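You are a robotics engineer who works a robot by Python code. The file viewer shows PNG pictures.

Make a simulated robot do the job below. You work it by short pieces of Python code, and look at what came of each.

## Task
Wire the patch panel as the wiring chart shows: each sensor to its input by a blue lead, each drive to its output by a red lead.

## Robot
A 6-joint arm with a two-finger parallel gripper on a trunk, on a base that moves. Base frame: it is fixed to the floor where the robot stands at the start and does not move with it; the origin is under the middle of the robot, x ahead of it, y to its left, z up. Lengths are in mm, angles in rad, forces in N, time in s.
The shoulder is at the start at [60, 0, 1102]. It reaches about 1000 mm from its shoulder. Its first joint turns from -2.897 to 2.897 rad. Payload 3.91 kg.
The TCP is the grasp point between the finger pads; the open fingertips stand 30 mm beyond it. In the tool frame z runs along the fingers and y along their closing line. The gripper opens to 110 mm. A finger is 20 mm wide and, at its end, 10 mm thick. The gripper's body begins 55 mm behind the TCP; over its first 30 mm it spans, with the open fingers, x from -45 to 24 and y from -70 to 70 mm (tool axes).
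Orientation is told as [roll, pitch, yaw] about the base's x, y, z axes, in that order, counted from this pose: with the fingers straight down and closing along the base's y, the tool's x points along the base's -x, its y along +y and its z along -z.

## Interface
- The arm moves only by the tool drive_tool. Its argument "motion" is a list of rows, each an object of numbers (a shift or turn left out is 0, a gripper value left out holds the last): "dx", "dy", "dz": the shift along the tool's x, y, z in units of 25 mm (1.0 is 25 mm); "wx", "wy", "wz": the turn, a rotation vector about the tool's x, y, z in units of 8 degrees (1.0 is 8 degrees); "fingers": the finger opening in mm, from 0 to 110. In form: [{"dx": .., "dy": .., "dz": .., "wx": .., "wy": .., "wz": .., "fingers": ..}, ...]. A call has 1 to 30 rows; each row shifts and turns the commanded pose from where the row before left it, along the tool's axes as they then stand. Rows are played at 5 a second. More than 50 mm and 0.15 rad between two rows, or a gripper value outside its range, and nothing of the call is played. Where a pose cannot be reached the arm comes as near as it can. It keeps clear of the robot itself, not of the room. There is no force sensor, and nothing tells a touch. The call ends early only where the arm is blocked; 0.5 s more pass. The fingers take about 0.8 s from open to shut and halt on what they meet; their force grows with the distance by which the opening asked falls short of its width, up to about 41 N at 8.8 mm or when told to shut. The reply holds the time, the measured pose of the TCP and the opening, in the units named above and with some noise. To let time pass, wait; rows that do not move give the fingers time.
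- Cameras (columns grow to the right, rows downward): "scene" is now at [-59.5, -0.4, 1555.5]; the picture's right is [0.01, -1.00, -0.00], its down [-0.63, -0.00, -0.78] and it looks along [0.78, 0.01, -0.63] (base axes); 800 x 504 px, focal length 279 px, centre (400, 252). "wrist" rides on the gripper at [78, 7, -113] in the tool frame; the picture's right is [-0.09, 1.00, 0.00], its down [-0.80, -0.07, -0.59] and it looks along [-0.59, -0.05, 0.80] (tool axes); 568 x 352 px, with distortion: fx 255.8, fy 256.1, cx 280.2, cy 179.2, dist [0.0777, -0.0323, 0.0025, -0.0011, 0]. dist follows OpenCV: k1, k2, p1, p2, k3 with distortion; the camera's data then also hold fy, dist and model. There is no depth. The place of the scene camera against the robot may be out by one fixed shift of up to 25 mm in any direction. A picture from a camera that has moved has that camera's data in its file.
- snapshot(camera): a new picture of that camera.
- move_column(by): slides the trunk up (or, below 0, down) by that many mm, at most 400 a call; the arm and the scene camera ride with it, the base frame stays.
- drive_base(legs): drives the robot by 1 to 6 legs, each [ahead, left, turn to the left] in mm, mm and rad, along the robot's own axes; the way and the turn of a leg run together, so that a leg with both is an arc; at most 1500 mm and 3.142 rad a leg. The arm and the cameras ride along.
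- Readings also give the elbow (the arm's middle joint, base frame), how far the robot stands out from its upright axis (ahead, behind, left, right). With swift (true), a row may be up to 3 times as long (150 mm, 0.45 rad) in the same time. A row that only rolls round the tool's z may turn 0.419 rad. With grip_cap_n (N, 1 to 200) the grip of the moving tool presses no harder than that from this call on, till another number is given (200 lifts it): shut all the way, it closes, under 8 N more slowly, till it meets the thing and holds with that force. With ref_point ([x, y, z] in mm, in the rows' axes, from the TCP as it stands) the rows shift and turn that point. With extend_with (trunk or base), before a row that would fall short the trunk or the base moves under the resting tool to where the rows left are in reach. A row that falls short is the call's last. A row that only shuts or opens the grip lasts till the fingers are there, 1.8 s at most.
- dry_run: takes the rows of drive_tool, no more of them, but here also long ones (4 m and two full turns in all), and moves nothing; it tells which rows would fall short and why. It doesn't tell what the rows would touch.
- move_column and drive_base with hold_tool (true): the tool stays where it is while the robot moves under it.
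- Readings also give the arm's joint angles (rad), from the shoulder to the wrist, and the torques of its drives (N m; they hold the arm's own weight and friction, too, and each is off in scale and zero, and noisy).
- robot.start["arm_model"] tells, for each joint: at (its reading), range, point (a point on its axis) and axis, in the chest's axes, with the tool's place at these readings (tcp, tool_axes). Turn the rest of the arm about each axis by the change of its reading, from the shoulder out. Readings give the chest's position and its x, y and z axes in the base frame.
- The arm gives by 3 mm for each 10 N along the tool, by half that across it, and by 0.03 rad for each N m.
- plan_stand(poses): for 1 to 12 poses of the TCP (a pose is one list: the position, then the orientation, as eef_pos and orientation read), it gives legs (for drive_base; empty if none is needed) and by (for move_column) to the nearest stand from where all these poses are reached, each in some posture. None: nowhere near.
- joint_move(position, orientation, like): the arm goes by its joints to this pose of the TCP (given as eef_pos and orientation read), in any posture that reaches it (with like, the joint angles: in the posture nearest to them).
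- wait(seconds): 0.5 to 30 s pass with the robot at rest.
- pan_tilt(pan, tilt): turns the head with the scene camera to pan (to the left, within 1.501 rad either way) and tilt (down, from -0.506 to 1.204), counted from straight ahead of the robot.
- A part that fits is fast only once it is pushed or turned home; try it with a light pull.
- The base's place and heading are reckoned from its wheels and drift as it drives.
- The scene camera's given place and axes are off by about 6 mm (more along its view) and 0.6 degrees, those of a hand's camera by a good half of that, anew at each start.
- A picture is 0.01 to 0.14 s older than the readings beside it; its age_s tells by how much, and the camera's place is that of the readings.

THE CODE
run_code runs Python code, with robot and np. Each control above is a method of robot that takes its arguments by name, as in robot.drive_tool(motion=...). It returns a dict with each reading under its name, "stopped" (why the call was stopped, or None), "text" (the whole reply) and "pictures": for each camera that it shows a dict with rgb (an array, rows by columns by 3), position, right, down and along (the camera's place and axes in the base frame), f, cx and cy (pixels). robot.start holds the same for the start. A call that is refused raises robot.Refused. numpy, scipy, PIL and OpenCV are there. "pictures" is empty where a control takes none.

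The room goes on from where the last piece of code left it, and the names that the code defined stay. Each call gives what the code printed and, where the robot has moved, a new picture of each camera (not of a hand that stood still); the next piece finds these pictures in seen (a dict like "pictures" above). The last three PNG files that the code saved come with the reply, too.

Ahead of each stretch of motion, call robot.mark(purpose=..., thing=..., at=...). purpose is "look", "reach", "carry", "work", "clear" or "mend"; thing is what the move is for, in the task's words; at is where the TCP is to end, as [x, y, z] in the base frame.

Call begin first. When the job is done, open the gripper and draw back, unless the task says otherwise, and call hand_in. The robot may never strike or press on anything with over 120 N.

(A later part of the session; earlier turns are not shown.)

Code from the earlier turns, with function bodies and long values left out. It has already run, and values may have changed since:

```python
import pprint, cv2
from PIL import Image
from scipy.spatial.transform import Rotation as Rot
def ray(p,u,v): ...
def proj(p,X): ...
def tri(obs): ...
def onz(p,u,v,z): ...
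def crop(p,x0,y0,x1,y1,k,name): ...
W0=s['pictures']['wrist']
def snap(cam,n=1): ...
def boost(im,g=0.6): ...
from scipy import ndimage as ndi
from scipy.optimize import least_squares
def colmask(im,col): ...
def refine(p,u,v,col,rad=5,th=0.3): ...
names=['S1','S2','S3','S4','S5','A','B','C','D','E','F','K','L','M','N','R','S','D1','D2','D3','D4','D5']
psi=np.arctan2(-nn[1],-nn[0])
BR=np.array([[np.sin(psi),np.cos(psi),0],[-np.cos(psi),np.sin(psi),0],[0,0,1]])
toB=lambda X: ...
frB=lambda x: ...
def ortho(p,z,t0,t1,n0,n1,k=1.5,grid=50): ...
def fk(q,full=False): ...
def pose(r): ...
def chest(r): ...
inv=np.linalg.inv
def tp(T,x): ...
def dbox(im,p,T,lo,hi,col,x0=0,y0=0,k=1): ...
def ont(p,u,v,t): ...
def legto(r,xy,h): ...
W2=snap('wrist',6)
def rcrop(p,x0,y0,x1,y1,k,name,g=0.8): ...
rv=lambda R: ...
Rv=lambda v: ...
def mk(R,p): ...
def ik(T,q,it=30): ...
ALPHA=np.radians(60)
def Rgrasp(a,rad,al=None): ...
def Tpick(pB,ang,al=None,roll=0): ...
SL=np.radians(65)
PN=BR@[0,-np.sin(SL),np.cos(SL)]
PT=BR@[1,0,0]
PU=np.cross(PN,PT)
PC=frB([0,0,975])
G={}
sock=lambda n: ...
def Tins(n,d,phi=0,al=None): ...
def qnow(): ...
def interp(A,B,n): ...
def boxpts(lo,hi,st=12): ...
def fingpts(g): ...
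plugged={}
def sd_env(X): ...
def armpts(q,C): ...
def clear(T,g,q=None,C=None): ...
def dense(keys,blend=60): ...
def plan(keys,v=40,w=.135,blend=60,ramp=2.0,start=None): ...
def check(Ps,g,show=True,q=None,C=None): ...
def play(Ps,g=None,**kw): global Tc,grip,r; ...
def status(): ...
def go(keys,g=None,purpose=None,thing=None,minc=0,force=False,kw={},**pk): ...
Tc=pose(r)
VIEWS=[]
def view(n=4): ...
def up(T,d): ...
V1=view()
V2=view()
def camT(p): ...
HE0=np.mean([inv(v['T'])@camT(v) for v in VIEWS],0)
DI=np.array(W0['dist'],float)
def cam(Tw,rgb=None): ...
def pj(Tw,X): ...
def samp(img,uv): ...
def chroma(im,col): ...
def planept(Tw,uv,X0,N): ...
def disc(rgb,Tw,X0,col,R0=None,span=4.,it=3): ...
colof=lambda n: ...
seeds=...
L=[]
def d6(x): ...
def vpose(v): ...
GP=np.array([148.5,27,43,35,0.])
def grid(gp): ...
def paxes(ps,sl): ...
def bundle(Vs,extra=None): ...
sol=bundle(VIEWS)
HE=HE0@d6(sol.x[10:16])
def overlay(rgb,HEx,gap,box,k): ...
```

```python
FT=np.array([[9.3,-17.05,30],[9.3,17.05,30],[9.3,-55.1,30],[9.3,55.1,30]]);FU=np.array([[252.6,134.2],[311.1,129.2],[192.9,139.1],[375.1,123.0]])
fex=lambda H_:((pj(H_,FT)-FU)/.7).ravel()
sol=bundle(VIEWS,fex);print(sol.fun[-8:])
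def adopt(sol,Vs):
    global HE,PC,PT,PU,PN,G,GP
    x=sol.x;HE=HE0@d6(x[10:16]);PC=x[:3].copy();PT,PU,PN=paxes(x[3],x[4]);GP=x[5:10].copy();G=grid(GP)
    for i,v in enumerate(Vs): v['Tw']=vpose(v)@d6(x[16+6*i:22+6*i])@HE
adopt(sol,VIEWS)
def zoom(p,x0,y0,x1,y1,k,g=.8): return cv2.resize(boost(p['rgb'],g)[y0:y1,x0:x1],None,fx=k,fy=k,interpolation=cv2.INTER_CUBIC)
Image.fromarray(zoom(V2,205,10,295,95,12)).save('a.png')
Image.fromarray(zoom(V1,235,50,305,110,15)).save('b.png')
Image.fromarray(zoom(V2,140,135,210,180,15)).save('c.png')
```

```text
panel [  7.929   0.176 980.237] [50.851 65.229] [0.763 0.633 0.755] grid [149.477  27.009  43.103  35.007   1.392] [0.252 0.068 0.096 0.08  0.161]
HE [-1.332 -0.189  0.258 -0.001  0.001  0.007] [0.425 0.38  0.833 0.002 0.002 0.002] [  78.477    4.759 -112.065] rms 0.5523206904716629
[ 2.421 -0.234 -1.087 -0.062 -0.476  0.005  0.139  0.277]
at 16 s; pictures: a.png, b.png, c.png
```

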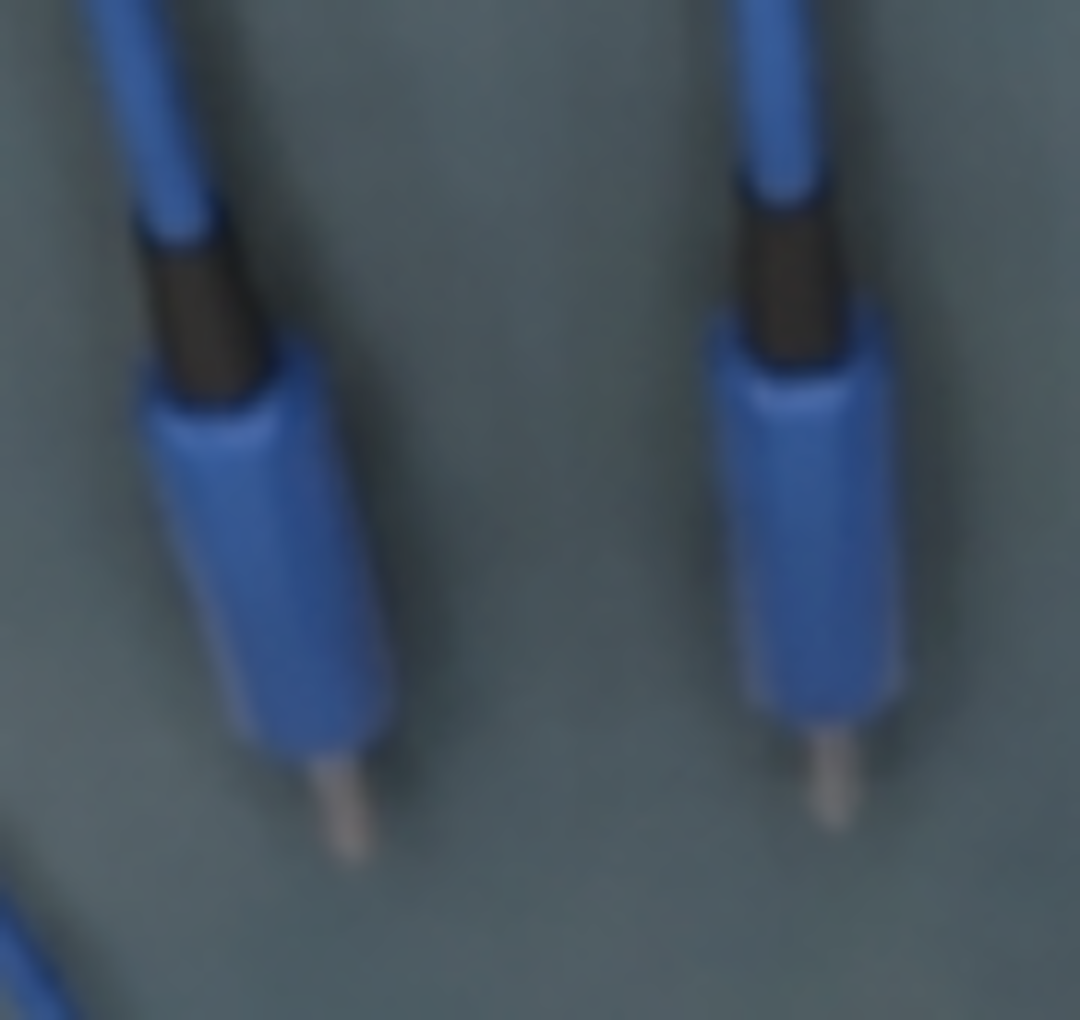

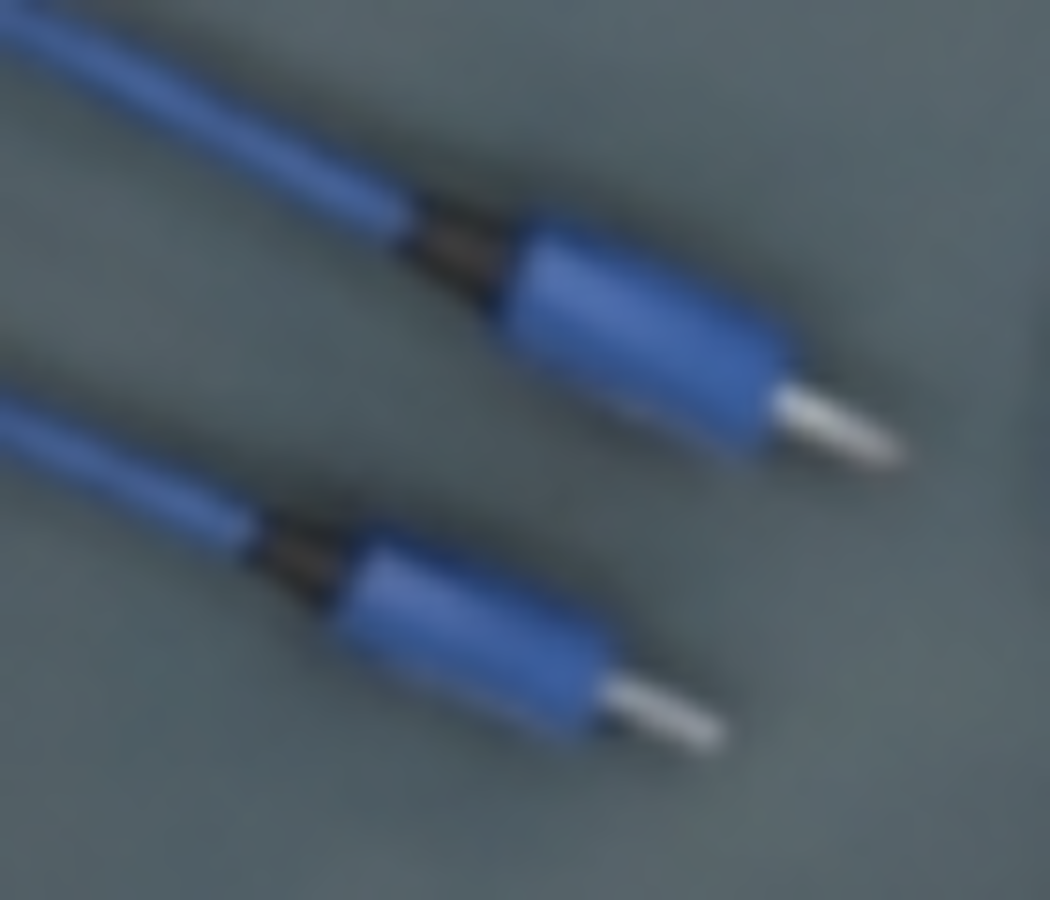

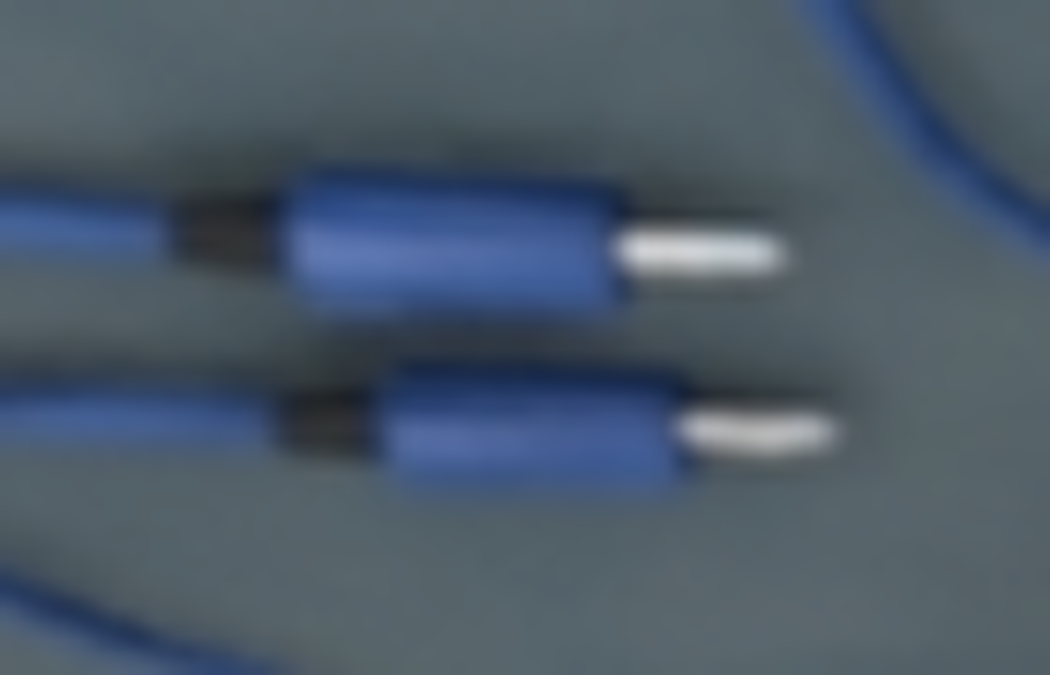

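```python
def zz(box,k,pts): return [(box[0]+x/k-.5,box[1]+y/k-.5) for x,y in pts]
A1=zz((235,50),15,[(908,462),(776,398),(513,275),(410,222)]);A2=zz((140,135),15,[(790,256),(618,250),(283,238),(170,232)])
B1_=zz((235,50),15,[(727,742),(603,686),(348,573),(252,532)]);B2_=zz((140,135),15,[(843,433),(680,429),(378,426),(275,424)])
for U1,U2 in((A1,A2),(B1_,B2_)):
    Q=[tri([(cam(V1['Tw']),*a),(cam(V2['Tw']),*b)]) for a,b in zip(U1,U2)]
    for X,e in Q: print(toB(X),e,np.linalg.norm(X-Q[0][0]))
    print('dia',140/15/256*np.linalg.norm(Q[1][0]-V2['Tw'][:3,3])*np.cos(np.arctan(100/256)))
# panel foot line
for v,uv in((V2,(568-300/2.4,230-552/2.4)),(V2,(568-600/2.4,230-316/2.4)),(V1,(568-300/2.4,230-432/2.4)),(V1,(568-700/2.4,230-228/2.4))):
    print([toB(planept(v['Tw'],uv,np.array([0,0,z]),np.array([0,0,1.])))[1].round(1) for z in(845,850,855)])
```

```text
[ 107.897 -124.006  853.844] [0.1, 0.1] 0.0
[ 114.206 -136.418  854.118] [0.3, 0.3] 13.926556780566465
[ 126.534 -159.651  854.437] [0.6, 0.6] 40.22814694968799
[ 131.468 -167.661  853.61 ] [0.2, 0.2] 49.613018172424525
dia 12.338100497703035
[ 139.074 -107.843  853.378] [0.2, 0.2] 0.0
[ 144.967 -120.786  854.126] [0.5, 0.5] 14.240917016034697
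[ 157.488 -144.22   854.473] [0.3, 0.3] 40.78665443039926
[ 162.516 -152.051  853.98 ] [0.0, 0.0] 50.0421710022724
dia 13.357581285907509
[np.float64(-46.9), np.float64(-51.6), np.float64(-56.2)]
[np.float64(-49.7), np.float64(-54.3), np.float64(-58.9)]
[np.float64(-49.3), np.float64(-53.3), np.float64(-57.3)]
[np.float64(-46.1), np.float64(-50.1), np.float64(-54.1)]
at 16 s; pictures: none, as the robot has not moved
```

```python
ZT=847.9;RB=6.2;LB=26.3;LP=14.2;SG=14.5
CA=np.linspace(0,2*np.pi,16,endpoint=False)
def rings(F,a,prof):
    e1=np.cross(a,[.3,.5,.81]);e1/=np.linalg.norm(e1);e2=np.cross(a,e1);c_=np.cos(CA)[:,None]*e1+np.sin(CA)[:,None]*e2
    return np.concatenate([F-a*s_+c_*r_ for s_,r_ in prof])
PARTS=dict(body=[(0,RB-.4),(.6,RB),(LB-1.3,RB),(LB,RB-1.2)],sleeve=[(LB,3.9),(36,3.1)],pin=[(-LP,1.),(-LP+1.5,2),(0,2)],cable=[(36,2.5),(46,2.5)])
from scipy.spatial import ConvexHull
def sdf(uv,pix):
    eq=ConvexHull(uv).equations;return (pix@eq[:,:2].T+eq[:,2]).max(1)
def drawplug(im,Tw,F,a,x0,y0,k,col=(255,255,0)):
    for nm in('body','sleeve','pin'):
        uv=pj(Tw,rings(F,a,PARTS[nm]));h=uv[ConvexHull(uv).vertices]
        cv2.polylines(im,[((h-[x0,y0]+.5)*k).astype(np.int32)],True,col,1)
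def plugfit(rgb,Tw,col,make,x0,prior=None,marg=(9,4,3)):
    m=chroma(rgb,col);x=np.array(x0,float)
    for mg,bl in zip(marg,(1.5,.6,.55)):
        F,a=make(x);ub=pj(Tw,rings(F,a,PARTS['body']))
        lo=np.clip(ub.min(0)-mg-1,0,[567,351]).astype(int);hi=np.clip(ub.max(0)+mg+2,0,[567,351]).astype(int)
        pix=np.stack(np.meshgrid(np.arange(lo[0],hi[0]),np.arange(lo[1],hi[1])),-1).reshape(-1,2)
        d=sdf(ub,pix);pix=pix[d<mg];val=(ndi.gaussian_filter(m,1.5) if bl>1 else m)[pix[:,1],pix[:,0]]
        top=np.percentile(val,92);bg=max(np.percentile(val,20),0) if col=='b' else np.percentile(val,20)
        top=np.median(val[val>(top+bg)/2]);tg=np.clip((val-bg)/(top-bg),0,1)
        behind=(Tw[:3,3]-(F-a*LB))@a<0
        def f(x):
            F,a=make(x);cv=lambda nm:1/(1+np.exp(np.clip(sdf(pj(Tw,rings(F,a,PARTS[nm])),pix)/bl,-30,30)))
            b=cv('body');sl=cv('sleeve');cb=cv('cable')
            y=np.maximum(b*(1-sl),cb*.8) if behind else np.maximum(b*(1-cv('pin')),cb*.8*(1-sl))
            return np.r_[y-tg,prior(x) if prior else []]
        sol=least_squares(f,x,loss='soft_l1',f_scale=.25,diff_step=None,x_scale='jac',max_nfev=40);x=sol.x
    return x,np.sqrt(np.mean(sol.fun**2))
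def twof(v): return v['Tw'] if 'Tw' in v else vpose(v)@HE
def ontable(x,pitch=0): a=BR@[np.cos(x[2]),np.sin(x[2]),0];return frB([x[0],x[1],ZT+RB])+a*SG,a
def show(v,F,a,k=10,half=40,name='a.png',Tw=None,more=None):
    Tw=twof(v) if Tw is None else Tw;u,w=pj(Tw,F-a*10)[0];x0=int(np.clip(u-half,0,568-2*half));y0=int(np.clip(w-half,0,352-2*half))
    im=zoom(v,x0,y0,x0+2*half,y0+2*half,k,.7);raw=im.copy();drawplug(im,Tw,F,a,x0,y0,k)
    if more: more(im,x0,y0,k)
    Image.fromarray(np.concatenate([raw,im],1)).save(name)
def findplug(v,col,tip,rear,name='a.png'):
    """tip, rear: pixels of the pin's tip and of the sleeve's end"""
    Tw=twof(v);Z=np.array([0,0,1.]);A=toB(planept(Tw,tip,Z*(ZT+RB),Z));B=toB(planept(Tw,rear,Z*(ZT+RB),Z))
    an=np.arctan2(*(A-B)[1::-1]);c_=(A+B)/2-np.array([np.cos(an),np.sin(an),0])*(LP+SG-25)
    return refit(v,col,[c_[0],c_[1],an],name)
def refit(v,col,x0,name='a.png'):
    x,e=plugfit(v['rgb'],twof(v),col,ontable,x0);print('plug',x,'from',np.array(x0),'rms %.3f'%e)
    if name: show(v,*ontable(x),k=8,name=name)
    return x
xa=findplug(V2,'b',(274,79),(269.5,25),'a.png')
xb=findplug(V2,'b',(234,82),(219,28),'b.png')
```

```text
plug [ -78.544 -127.365    0.667] from [ -77.955 -127.223    0.686] rms 0.177
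plug [ -55.812 -155.182    0.669] from [ -55.123 -154.839    0.683] rms 0.176
at 16 s; pictures: a.png, b.png
```

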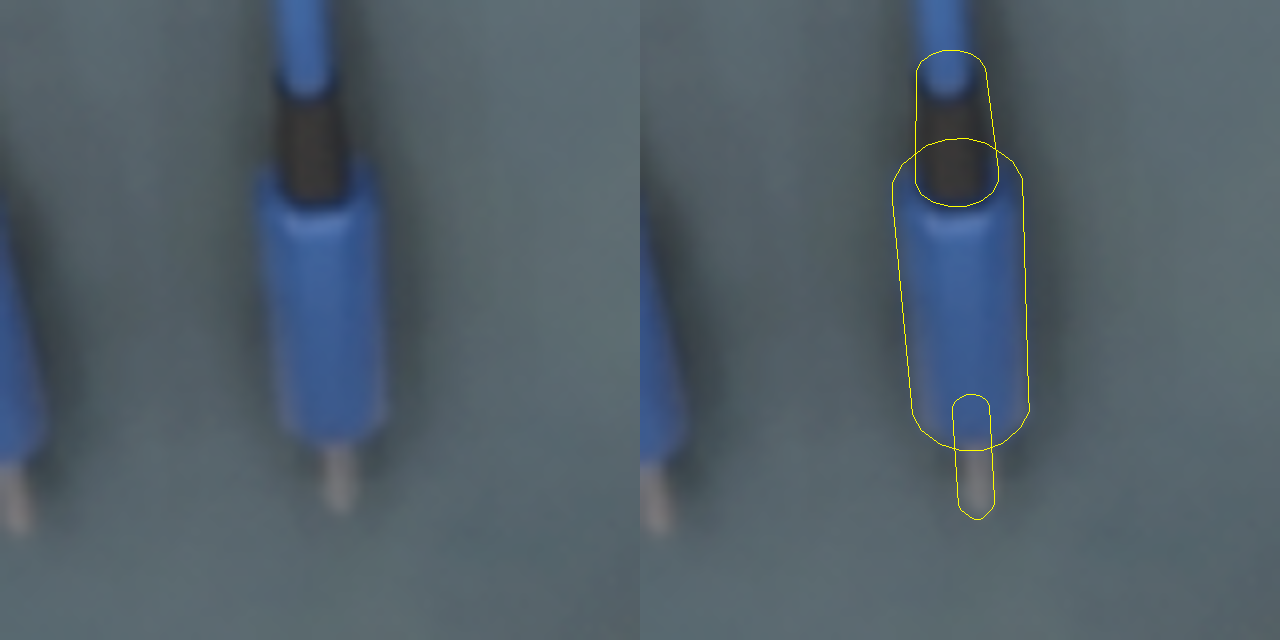

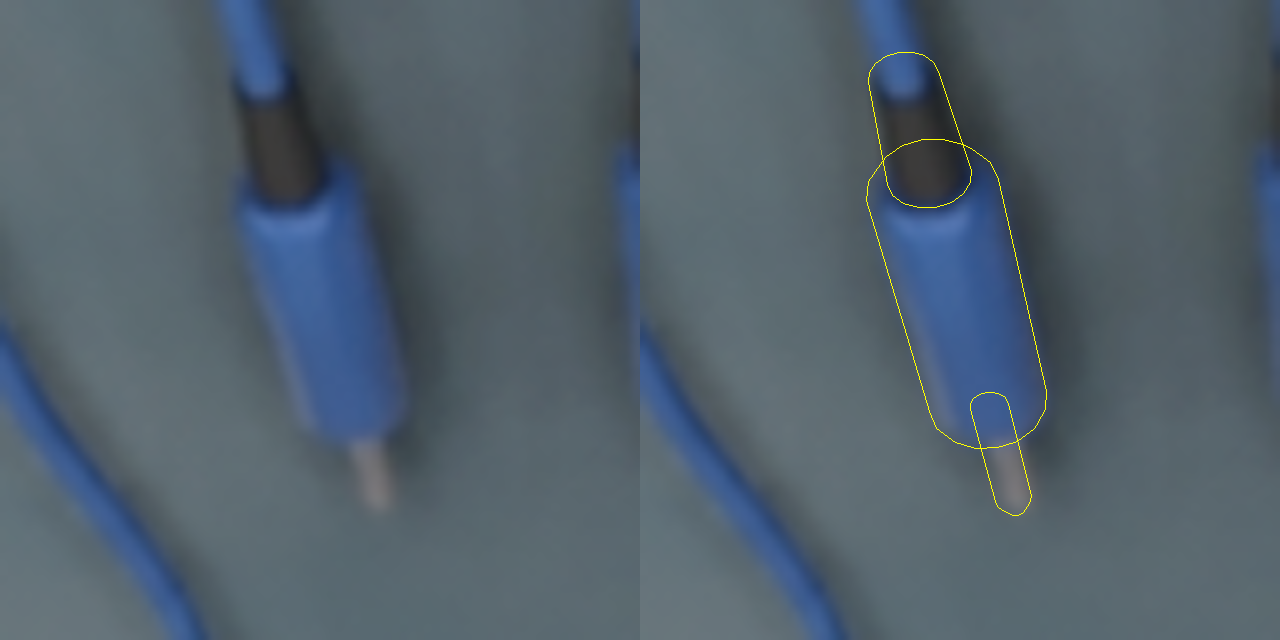

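```python
ZG=29.;RB=6.05
PARTS=dict(body=[(0,RB-.5),(.6,RB),(LB-1.3,RB),(LB,RB-1.2)],sleeve=[(LB,3.6),(35.5,3.0)],pin=[(-LP,1.),(-LP+1.5,2),(0,2)],cable=[(36,2.4),(46,2.4)])
def Tp(x,h=0,**k): return Tpick([x[0],x[1],ZT+RB+h],x[2],**k)
go([Tp(xa,15)],g=27,purpose='reach',thing='blue lead',v=30)
V3=view()
xa3=refit(V3,'b',xa);xb3=refit(V3,'b',xb,'b.png')
```

```text
rows 5 ikerr 0.0 limit margin 0.83 (j5) min|j5| 0.64 dq 0.07 qend [-0.47  0.99  1.63 -0.96  0.64  2.17] {'fing-table': 15.2}
t 17.7 tcpB [ -86.9 -138.   892.8] err [ 3.  -1.6 -1.3] rot [ 0.003  0.004 -0.006] gap 27.3 tq [0.67, -22.62, -0.51, -3.6, -0.45, 0.35, -0.12] trunk [-517.0, 23.0]
plug [ -79.096 -128.156    0.669] from [ -78.544 -127.365    0.667] rms 0.179
plug [ -56.449 -156.033    0.628] from [ -55.812 -155.182    0.669] rms 0.214
at 18 s; pictures: scene, wrist, a.png, b.png
```

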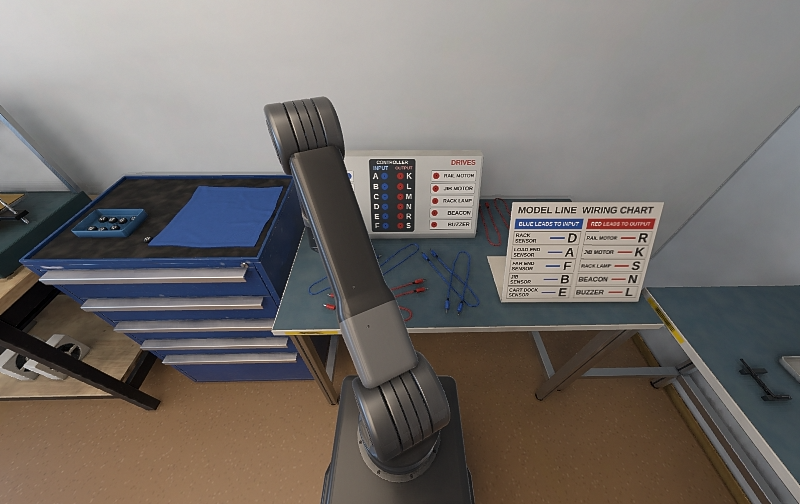

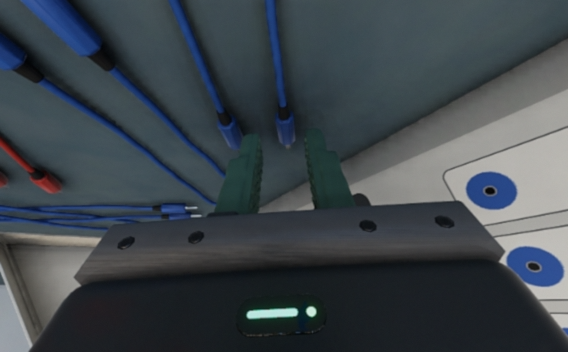

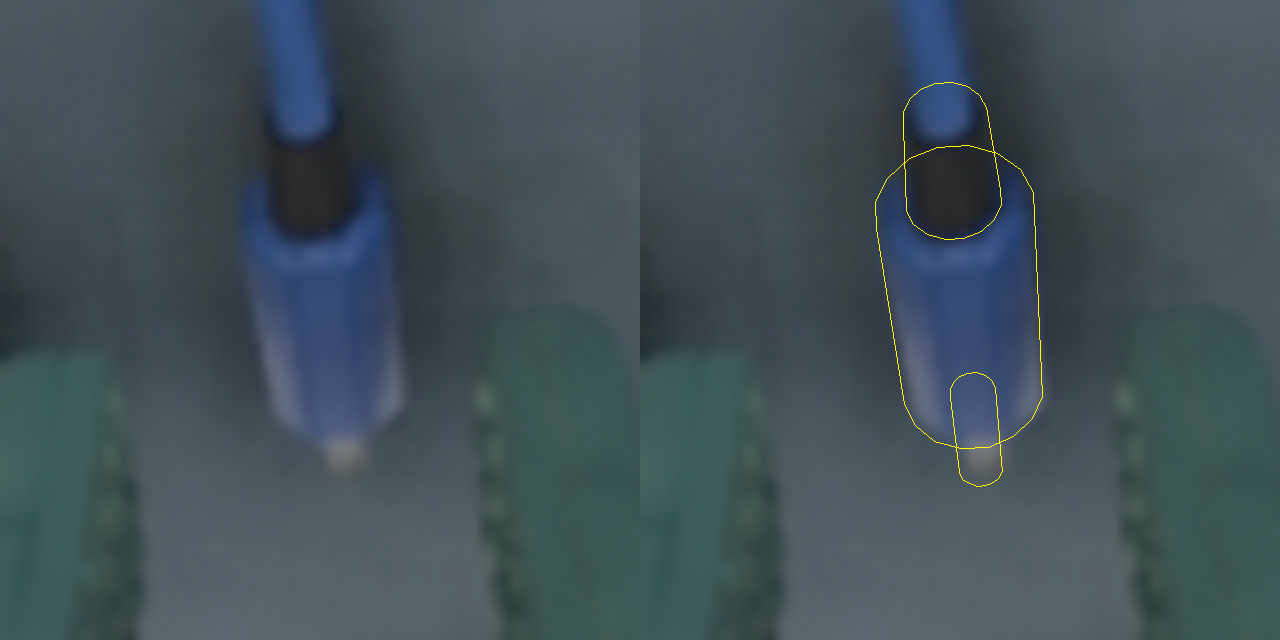

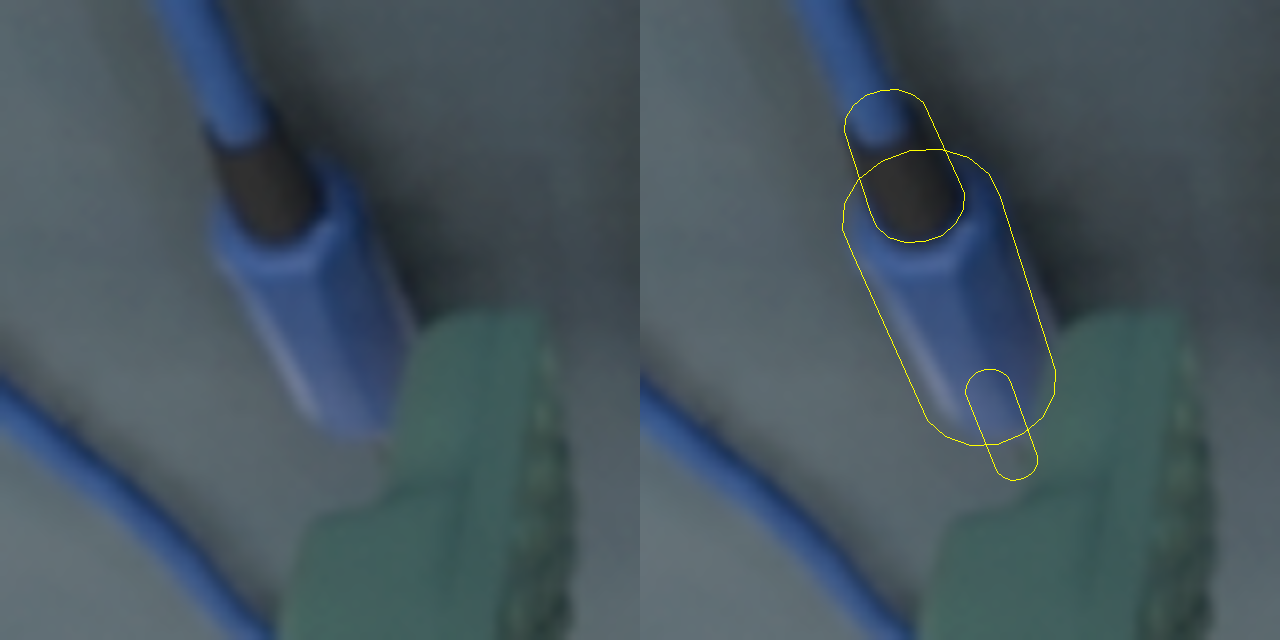

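```python
def detect(v,only=None,verbose=False,minn=22):
    Tw=twof(v);v['obs']={}
    for n in names:
        if n in plugged or (only and n not in only): continue
        X=sock(n);c_=(X-Tw[:3,3])@Tw[:3,:3]
        if c_[2]<30 or np.abs(c_[:2]/c_[2]).max()>1.25: continue
        u,w=pj(Tw,X)[0]
        if not(2<u<566 and 2<w<350): continue
        d=disc(v['rgb'],Tw,X,colof(n),R0=None if verbose==2 else RS)
        if d and d['n']>=minn and np.linalg.norm(d['X']-X)<4:
            v['obs'][n]=d['uv']
            if verbose: print(n,d['uv'],round(d['R'],2),d['n'],round(d['rms'],2),(d['X']-X)@np.c_[PT,PU])
RS=10.7
detect(V3,verbose=2)
sol=bundle(VIEWS,fex);adopt(sol,VIEWS)
a2=zz((205,10),12,[(793,372),(783,207),(835,828)])
u,w=pj(vpose(V3)@HE,ontable(xa3)[0]-ontable(xa3)[1]*10)[0];x0,y0=int(u-40),int(w-40)
a3=zz((x0,y0),8,[(314,238),(303,140),(344,474)])
for a,b in zip(a2,a3):
    X,e=tri([(cam(V2['Tw']),*a),(cam(V3['Tw']),*b)]);print(toB(X),e)
r=robot.wait(seconds=0.5);status()
```

```text
S4 [533.522 265.991] 10.63 33 0.22 [ 0.387 -0.665]
S5 [489.654 190.363] 10.59 48 0.05 [ 0.451 -0.585]
panel [  8.158   0.103 980.001] [50.831 65.191] [0.692 0.528 0.657] grid [149.484  27.012  43.107  35.011   1.397] [0.228 0.066 0.089 0.076 0.162]
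HE [-1.275 -0.098  0.19  -0.     0.     0.007] [0.412 0.357 0.807 0.001 0.002 0.002] [  78.439    4.813 -112.174] rms 0.537981822673987
[ -85.658 -133.688  855.088] [0.2, 0.2]
[ -93.31  -139.772  853.869] [0.1, 0.1]
[ -55.117 -108.734  852.659] [0.0, 0.0]
t 18.2 tcpB [ -86.9 -138.1  893. ] err [ 3.  -1.8 -1.1] rot [ 0.002  0.004 -0.007] gap 27.3 tq [0.17, -23.0, -0.7, -4.02, -0.35, 0.45, -0.14] trunk [-517.0, 23.0]
at 18 s; pictures: scene, wrist
```

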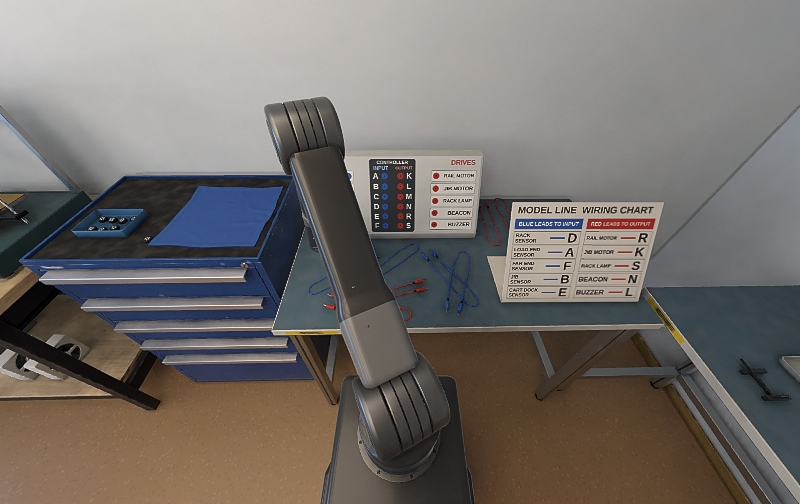

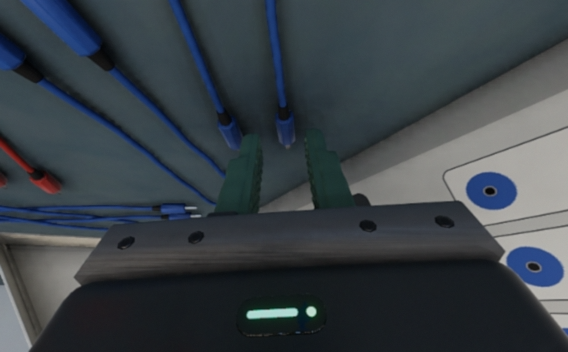

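```python
ZT=847.3;HA=5.6
def ontable(x,pitch=0): a=BR@[np.cos(x[2]),np.sin(x[2]),0];return frB([x[0],x[1],ZT+HA])+a*SG,a
def Tp(x,h=0,**k): return Tpick([x[0],x[1],ZT+HA+.4+h],x[2],**k)
def rebase(v=None):
    global Tc
    Tc=pose(r) if v is None else twof(v)@inv(HE)
xa=refit(V3,'b',xa3,None)
rebase(V3)
go([Tp(xa)],purpose='reach',thing='blue lead',v=8,minc=-1)
V4=view()
play([Tc],g=0);status()
V5=view()
Image.fromarray(np.concatenate([zoom(V4,245,95,325,175,8,.6),zoom(V5,245,95,325,175,8,.6)],1)).save('a.png')
```

```text
plug [ -77.954 -127.083    0.669] from [ -79.096 -128.156    0.669] rms 0.163
rows 4 ikerr 0.0 limit margin 0.79 (j5) min|j5| 0.62 dq 0.02 qend [-0.46  1.02  1.63 -1.    0.62  2.21] {'fing-table': 0.1}
t 19.4 tcpB [ -90.1 -137.   882. ] err [-0.8 -0.9  3.6] rot [ 0.002 -0.004  0.004] gap 27.4 tq [-1.2, -20.01, -0.61, -3.32, -0.17, -0.13, -0.08] trunk [-517.0, 23.0]
t 20.1 tcpB [ -91.4 -135.2  880.4] err [-2.1  0.9  2. ] rot [ 0.003 -0.01   0.001] gap 10.0 tq [0.11, -20.5, -0.79, -2.64, 0.13, -0.01, -0.18] trunk [-517.0, 23.0]
at 20 s; pictures: scene, wrist, a.png
```

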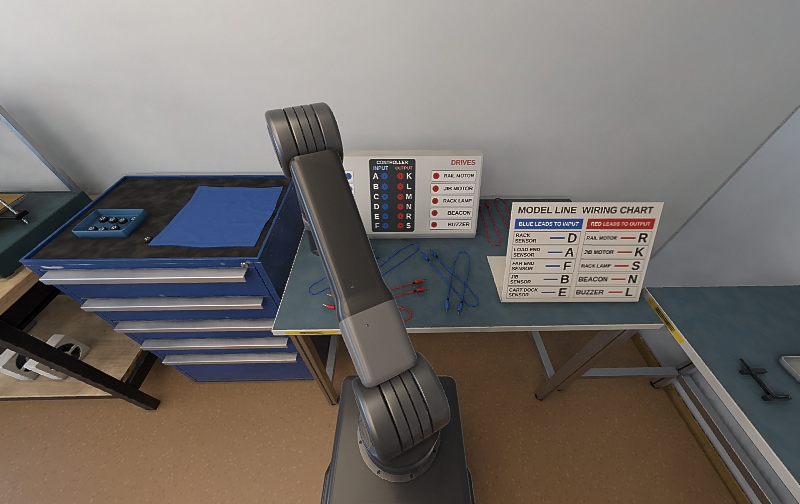

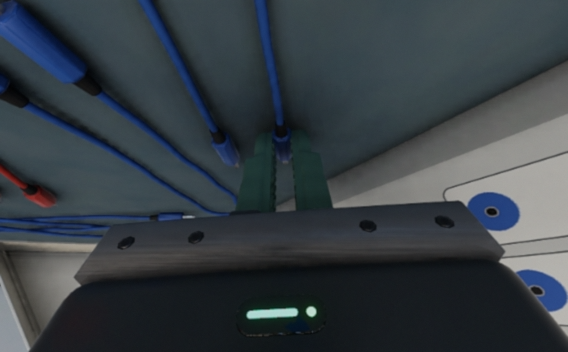

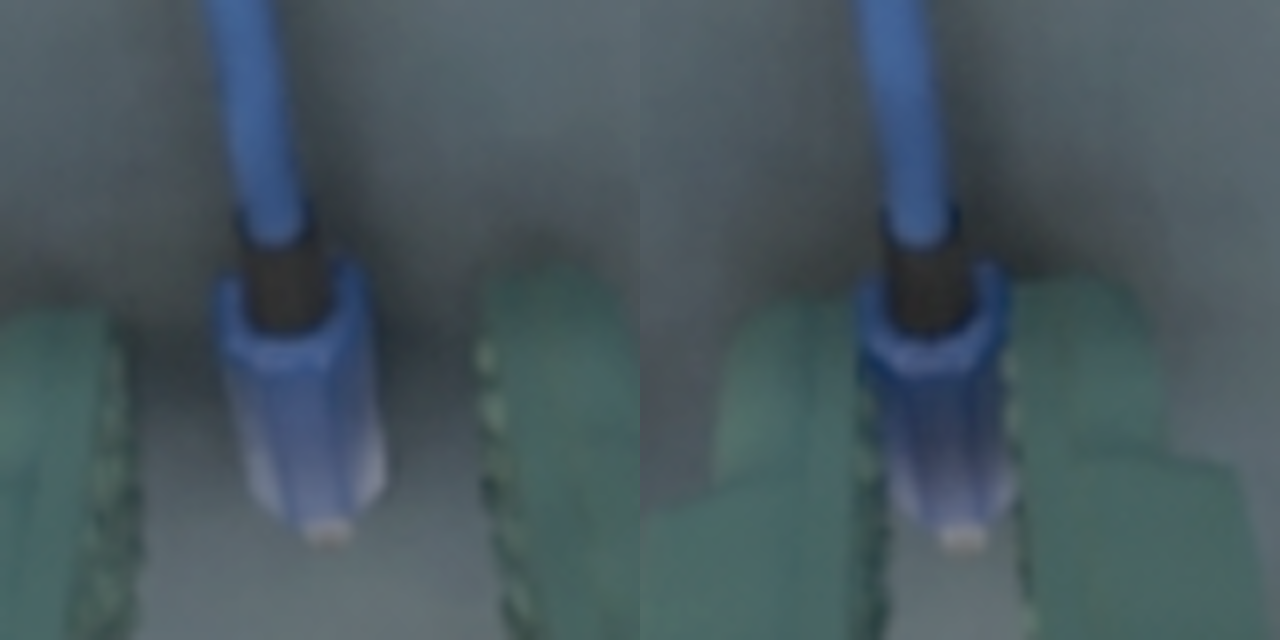

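```python
for v in (V3,V4,V5):
    v.pop('Tw',None);detect(v,verbose=2);print(toB(v['T'][:3,3]),toB((camT(v)@inv(HE0))[:3,3]),toB((v['C']@fk(v['q']))[:3,3]),v['q'],v['C'][:3,3])
sol=bundle(VIEWS,fex);adopt(sol,VIEWS)
for v in (V3,V4,V5):
    T=twof(v)@inv(HE);print(toB(T[:3,3]),'lowest corner',toB(tp(T,[10,0,30])))
```

```text
S4 [533.511 265.986] 10.63 33 0.22 [ 0.213 -0.397]
S5 [489.662 190.359] 10.6 48 0.05 [ 0.25  -0.327]
[ -86.916 -137.973  892.8  ] [ -89.033 -136.617  892.217] [ -89.104 -138.249  893.591] [-0.466  0.984  1.634 -0.963  0.634  2.169] [ 516.2 -300.  1102.3]
S5 [494.805 210.256] 10.63 43 0.18 [-0.719  0.537]
[ -90.085 -136.955  882.   ] [ -91.034 -134.992  880.906] [ -91.485 -136.47   881.566] [-0.468  1.014  1.625 -0.997  0.627  2.217] [ 516.1 -300.7 1102.4]
S5 [491.56  211.066] 10.57 38 0.24 [-0.788 -0.329]
[ -91.405 -135.192  880.4  ] [ -91.719 -135.5    880.637] [ -91.73  -136.25   881.218] [-0.469  1.016  1.623 -0.998  0.632  2.22 ] [ 516.  -300.5 1102.4]
panel [  7.948   0.379 980.012] [50.831 65.212] [0.703 0.464 0.614] grid [149.547  27.022  43.128  35.024   1.402] [0.215 0.064 0.085 0.074 0.162]
HE [-1.298 -0.149  0.254 -0.     0.001  0.007] [0.418 0.352 0.822 0.001 0.002 0.002] [  78.444    4.79  -112.092] rms 0.5286248939531816
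[ -88.573 -137.154  892.828] lowest corner [[ -83.651 -133.338  861.824]]
[ -90.208 -136.119  881.005] lowest corner [[ -85.116 -132.117  850.053]]
[ -91.218 -135.338  880.847] lowest corner [[ -85.98  -131.263  849.928]]
at 20 s; pictures: none, as the robot has not moved
```

```python
rebase(V5)
PRE=SG+LP+12
go([up(Tc,45),Tins('S5',PRE+22),Tins('S5',PRE)],purpose='carry',thing='blue lead',v=25,w=.11,blend=30,minc=-1)
V6=view();detect(V6,verbose=2)
Image.fromarray(zoom(V6,235,100,335,215,9,.7)).save('a.png')
```

```text
rows 13 ikerr 0.0 limit margin 0.78 (j5) min|j5| 0.63 dq 0.21 qend [-0.39  0.97  1.17 -0.04  0.92  0.39] {'fing-table': 10.9}
t 23.2 tcpB [-141.4  -76.3  947.6] err [-0.2 -0.8 -1.3] rot [-0.001  0.004  0.001] gap 10.0 tq [0.06, -25.75, -0.44, -6.71, -0.81, 0.02, -0.08] trunk [-517.0, 23.0]
S5 [290.18  172.964] 10.3 23 0.21 [-2.524 -0.646]
F [133.409 182.552] 10.93 48 0.06 [-2.184 -0.797]
N [ 32.638 286.474] 10.99 48 0.06 [-2.108 -0.529]
R [ 49.447 233.477] 11.0 48 0.06 [-2.049 -0.725]
S [ 63.761 188.401] 10.93 48 0.08 [-1.994 -0.774]
at 23 s; pictures: scene, wrist, a.png
```

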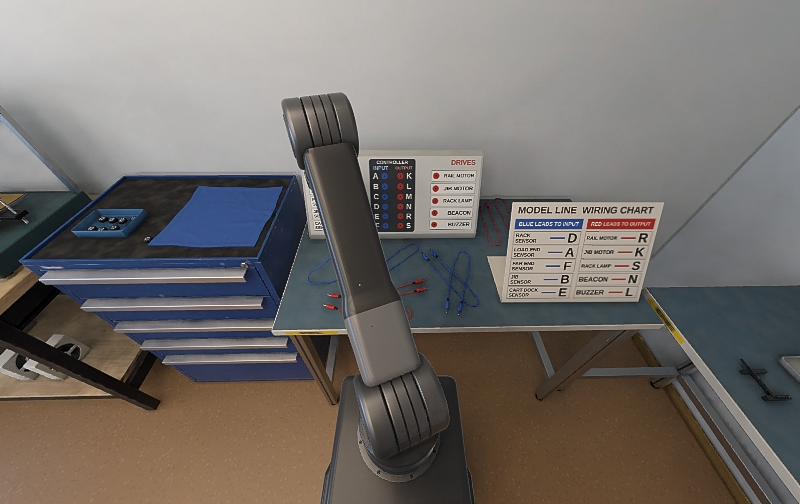

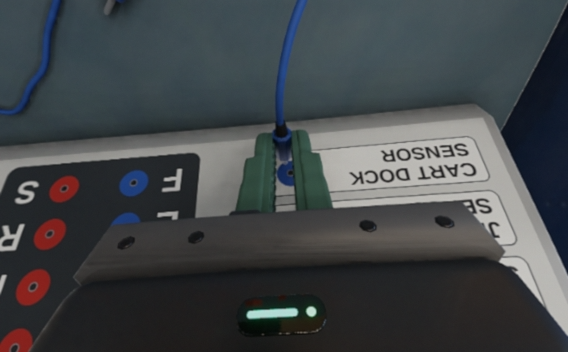

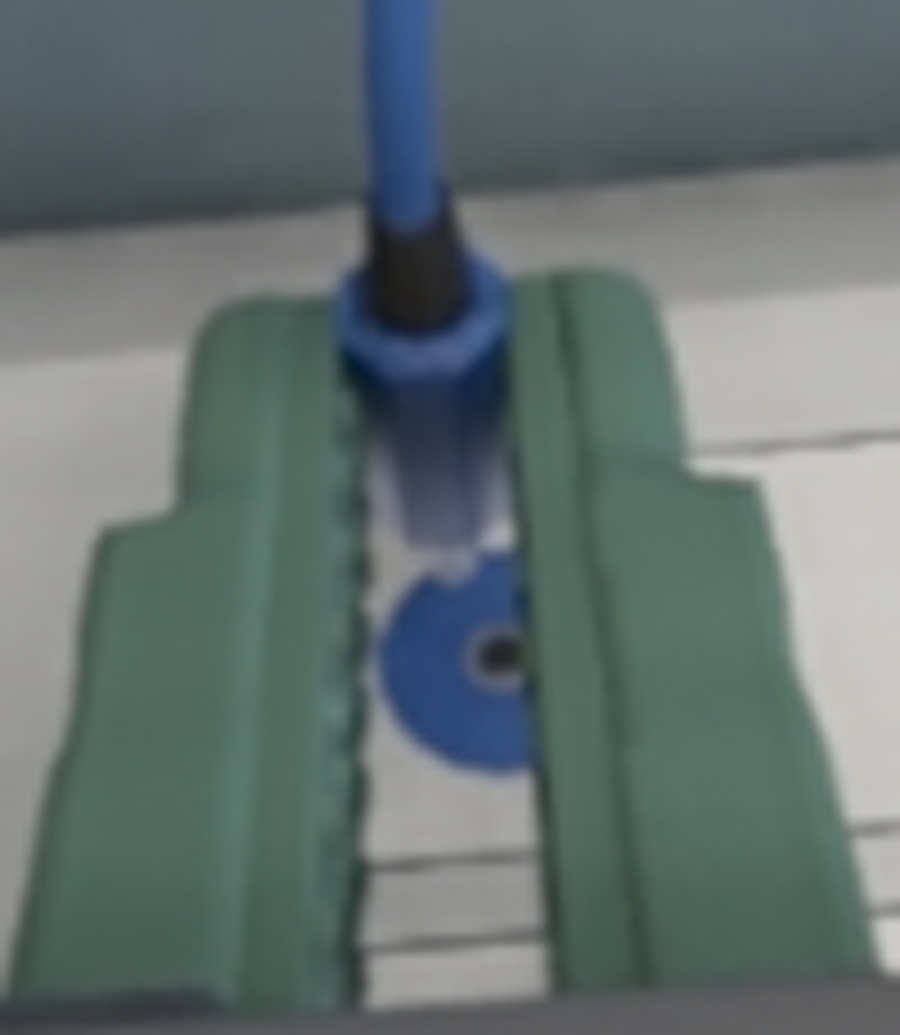

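```python
def locate(v,sp=1.5,sr=.003):
    """camera pose against the panel from the sockets in view"""
    T=vpose(v);ns=list(v['obs']);X=np.array([sock(n) for n in ns]);U=np.array([v['obs'][n] for n in ns])
    f=lambda e:np.r_[e[:3]/sp,e[3:]/sr,(pj(T@d6(e)@HE,X)-U).ravel()/.15]
    so=least_squares(f,np.zeros(6),loss='soft_l1',x_scale='jac');v['Tw']=T@d6(so.x)@HE
    print('locate',ns,'shift',((T[:3,:3]@so.x[:3])@np.c_[PT,PU,PN]).round(2),so.x[3:].round(4),'res %.2f'%(np.abs(so.fun[6:]).max()*.15))
A0=np.array([-np.sin(ALPHA),0,np.cos(ALPHA)]);R0=np.array([-np.cos(ALPHA),0,-np.sin(ALPHA)]);Y0=np.array([0,1.,0])
def inhand(x):
    """x: axial, radial, side shift of the grasp point; pitch, yaw. gives front-face centre and axis in the tool frame"""
    a=A0+R0*np.tan(x[3])+Y0*np.tan(x[4]);a/=np.linalg.norm(a)
    return np.array([0,0,ZG])+A0*x[0]+R0*x[1]+Y0*x[2]+a*SG,a
def toinhand(F,a):
    g_=F-a*SG-[0,0,ZG];return np.array([g_@A0,g_@R0,g_@Y0,np.arctan2(a@R0,a@A0),np.arctan2(a@Y0,a@A0)])
for v in(V4,V5):
    Ti=inv(twof(v)@inv(HE));F,a=ontable(xa);print('from table',toinhand(tp(Ti,F)[0],Ti[:3,:3]@a))
def handfit(tip,rear,ax0=0,sax=1.):
    def f(x):
        F,a=inhand(x);uv=pj(HE,np.array([F+a*(LP-2),F-a*LB]))
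        return np.r_[(uv-[tip,rear]).ravel()/.3,(x[0]-ax0)/sax,x[1]/3,x[2]/2,x[3]/.1,x[4]/.05]
    so=least_squares(f,np.zeros(5),x_scale='jac');print('in hand',so.x,so.fun[:4].round(1));return so.x
locate(V6)
xh=handfit((285.0,161.7),(281.4,133.4),1.0)
def report(v,xh,n):
    T=twof(v)@inv(HE);F,a=inhand(xh);Fw=tp(T,F)[0];aw=T[:3,:3]@a;M=np.c_[PT,PU,PN]
    print('tip rel. socket (t,u,out)',((Fw+aw*LP-sock(n))@M).round(2),'axis',(aw@M).round(3));return Fw,aw
def showhand(v,xh,n,name='a.png',k=8):
    F,a=inhand(xh);x0,y0=247,108;im=zoom(v,x0,y0,x0+76,y0+90,k,.7);raw=im.copy();drawplug(im,HE,F,a,x0,y0,k)
    if n:
        for R_ in(2.,RS):
            uv=pj(twof(v),sock(n)+R_*(np.cos(CA)[:,None]*PT+np.sin(CA)[:,None]*PU));cv2.polylines(im,[((uv-[x0,y0]+.5)*k).astype(np.int32)],True,(0,255,0),1)
    Image.fromarray(np.concatenate([raw,im],1)).save(name)
report(V6,xh,'S5');showhand(V6,xh,'S5',k=10)
```

```text
from table [ 0.595 -3.057 -0.44  -0.004  0.006]
from table [ 0.764 -2.981 -1.662 -0.01   0.004]
locate ['S5', 'F', 'N', 'R', 'S'] shift [ 2.55  0.41 -0.39] [ 0.    -0.001 -0.001] res 0.07
in hand [ 0.842 -2.387 -0.44  -0.029 -0.005] [0. 0. 0. 0.]
tip rel. socket (t,u,out) [ 3.   -3.52 10.6 ] axis [ 0.005 -0.032 -0.999]
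at 23 s; pictures: a.png
```

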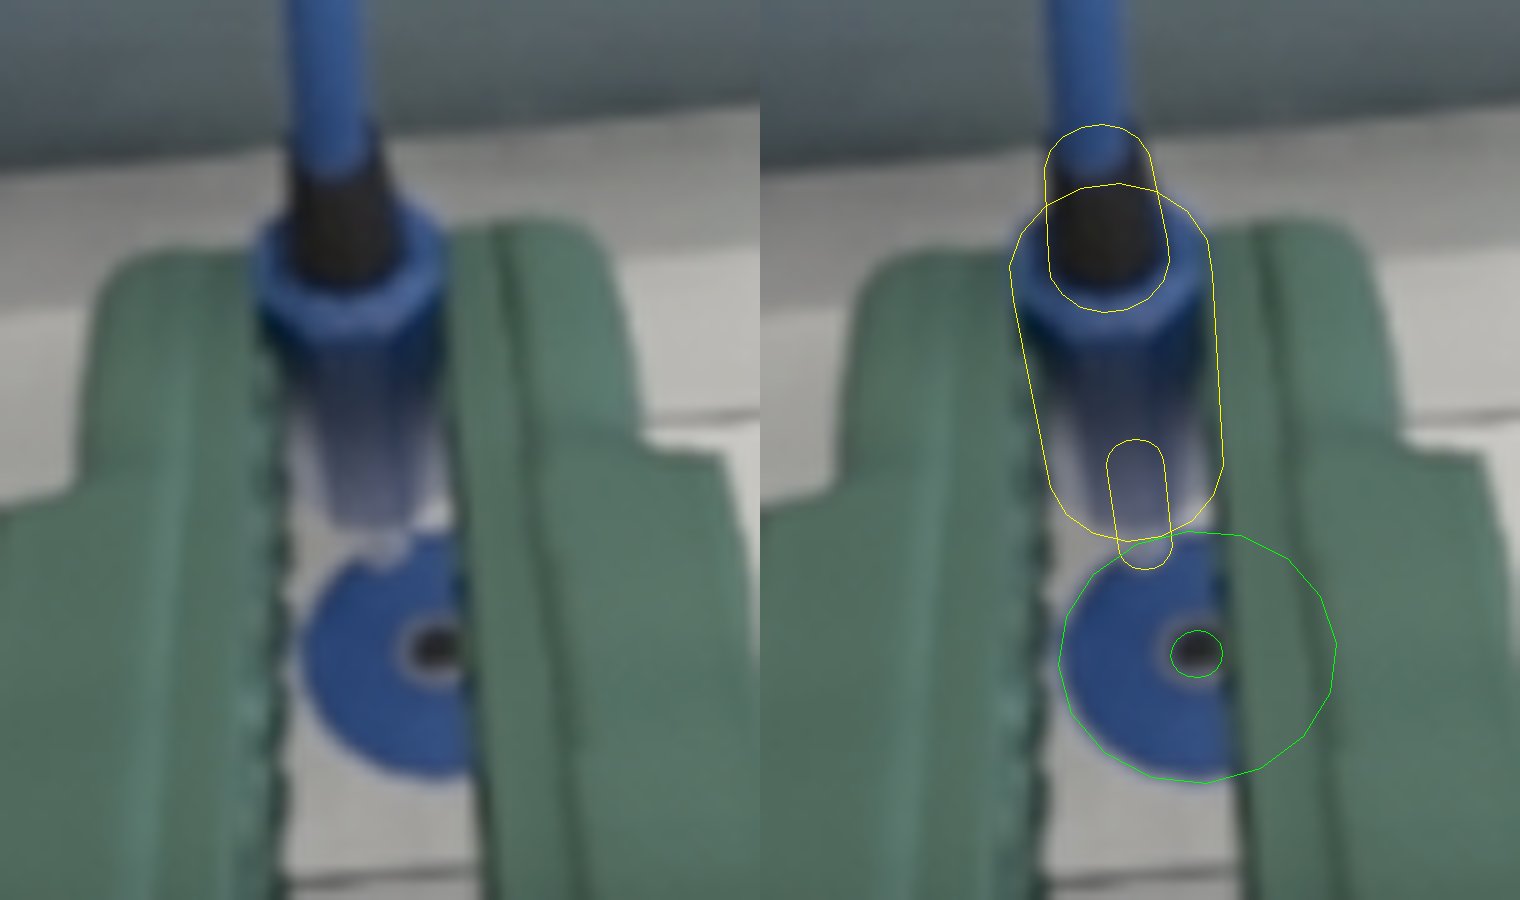

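```python
def aimpose(v,xh,n,out,turn=True):
    T=twof(v)@inv(HE);F,a=inhand(xh);R=T[:3,:3]
    if turn:
        aw=R@a;w=np.cross(aw,-PN);R=Rv(w/np.linalg.norm(w)*np.arcsin(np.linalg.norm(w)))@R
    return mk(R,sock(n)+PN*out-R@(F+a*LP))
rebase(V6)
go([aimpose(V6,xh,'S5',3.5)],purpose='work',thing='blue lead',v=6,minc=-1)
V7=view();detect(V7,verbose=1);locate(V7);report(V7,xh,'S5');showhand(V7,xh,'S5',k=10)
```

```text
rows 3 ikerr 0.0 limit margin 1.09 (j4) min|j5| 0.89 dq 0.02 qend [-0.39  0.97  1.17 -0.05  0.89  0.39] {'fing-panel': 24.0}
t 24.3 tcpB [-142.9  -68.9  947.4] err [-1.3 -0.4 -0.4] rot [-0.003  0.003  0.   ] gap 10.0 tq [0.74, -25.41, -0.44, -7.32, -0.68, 0.12, -0.17] trunk [-517.0, 23.0]
E [115.082 220.767] 10.7 32 0.18 [-2.848 -0.151]
F [124.017 175.366] 10.7 48 0.17 [-2.928  0.164]
N [ 21.827 281.762] 10.7 42 0.26 [-3.316  0.176]
R [ 37.706 227.583] 10.7 48 0.27 [-2.96   0.003]
S [ 51.703 181.399] 10.7 48 0.2 [-2.94   0.211]
locate ['E', 'F', 'N', 'R', 'S'] shift [2.63 0.36 0.36] [-0.002 -0.001  0.001] res 0.20
tip rel. socket (t,u,out) [-0.2   0.37  4.29] axis [-0.003 -0.001 -1.   ]
at 24 s; pictures: scene, wrist, a.png
```

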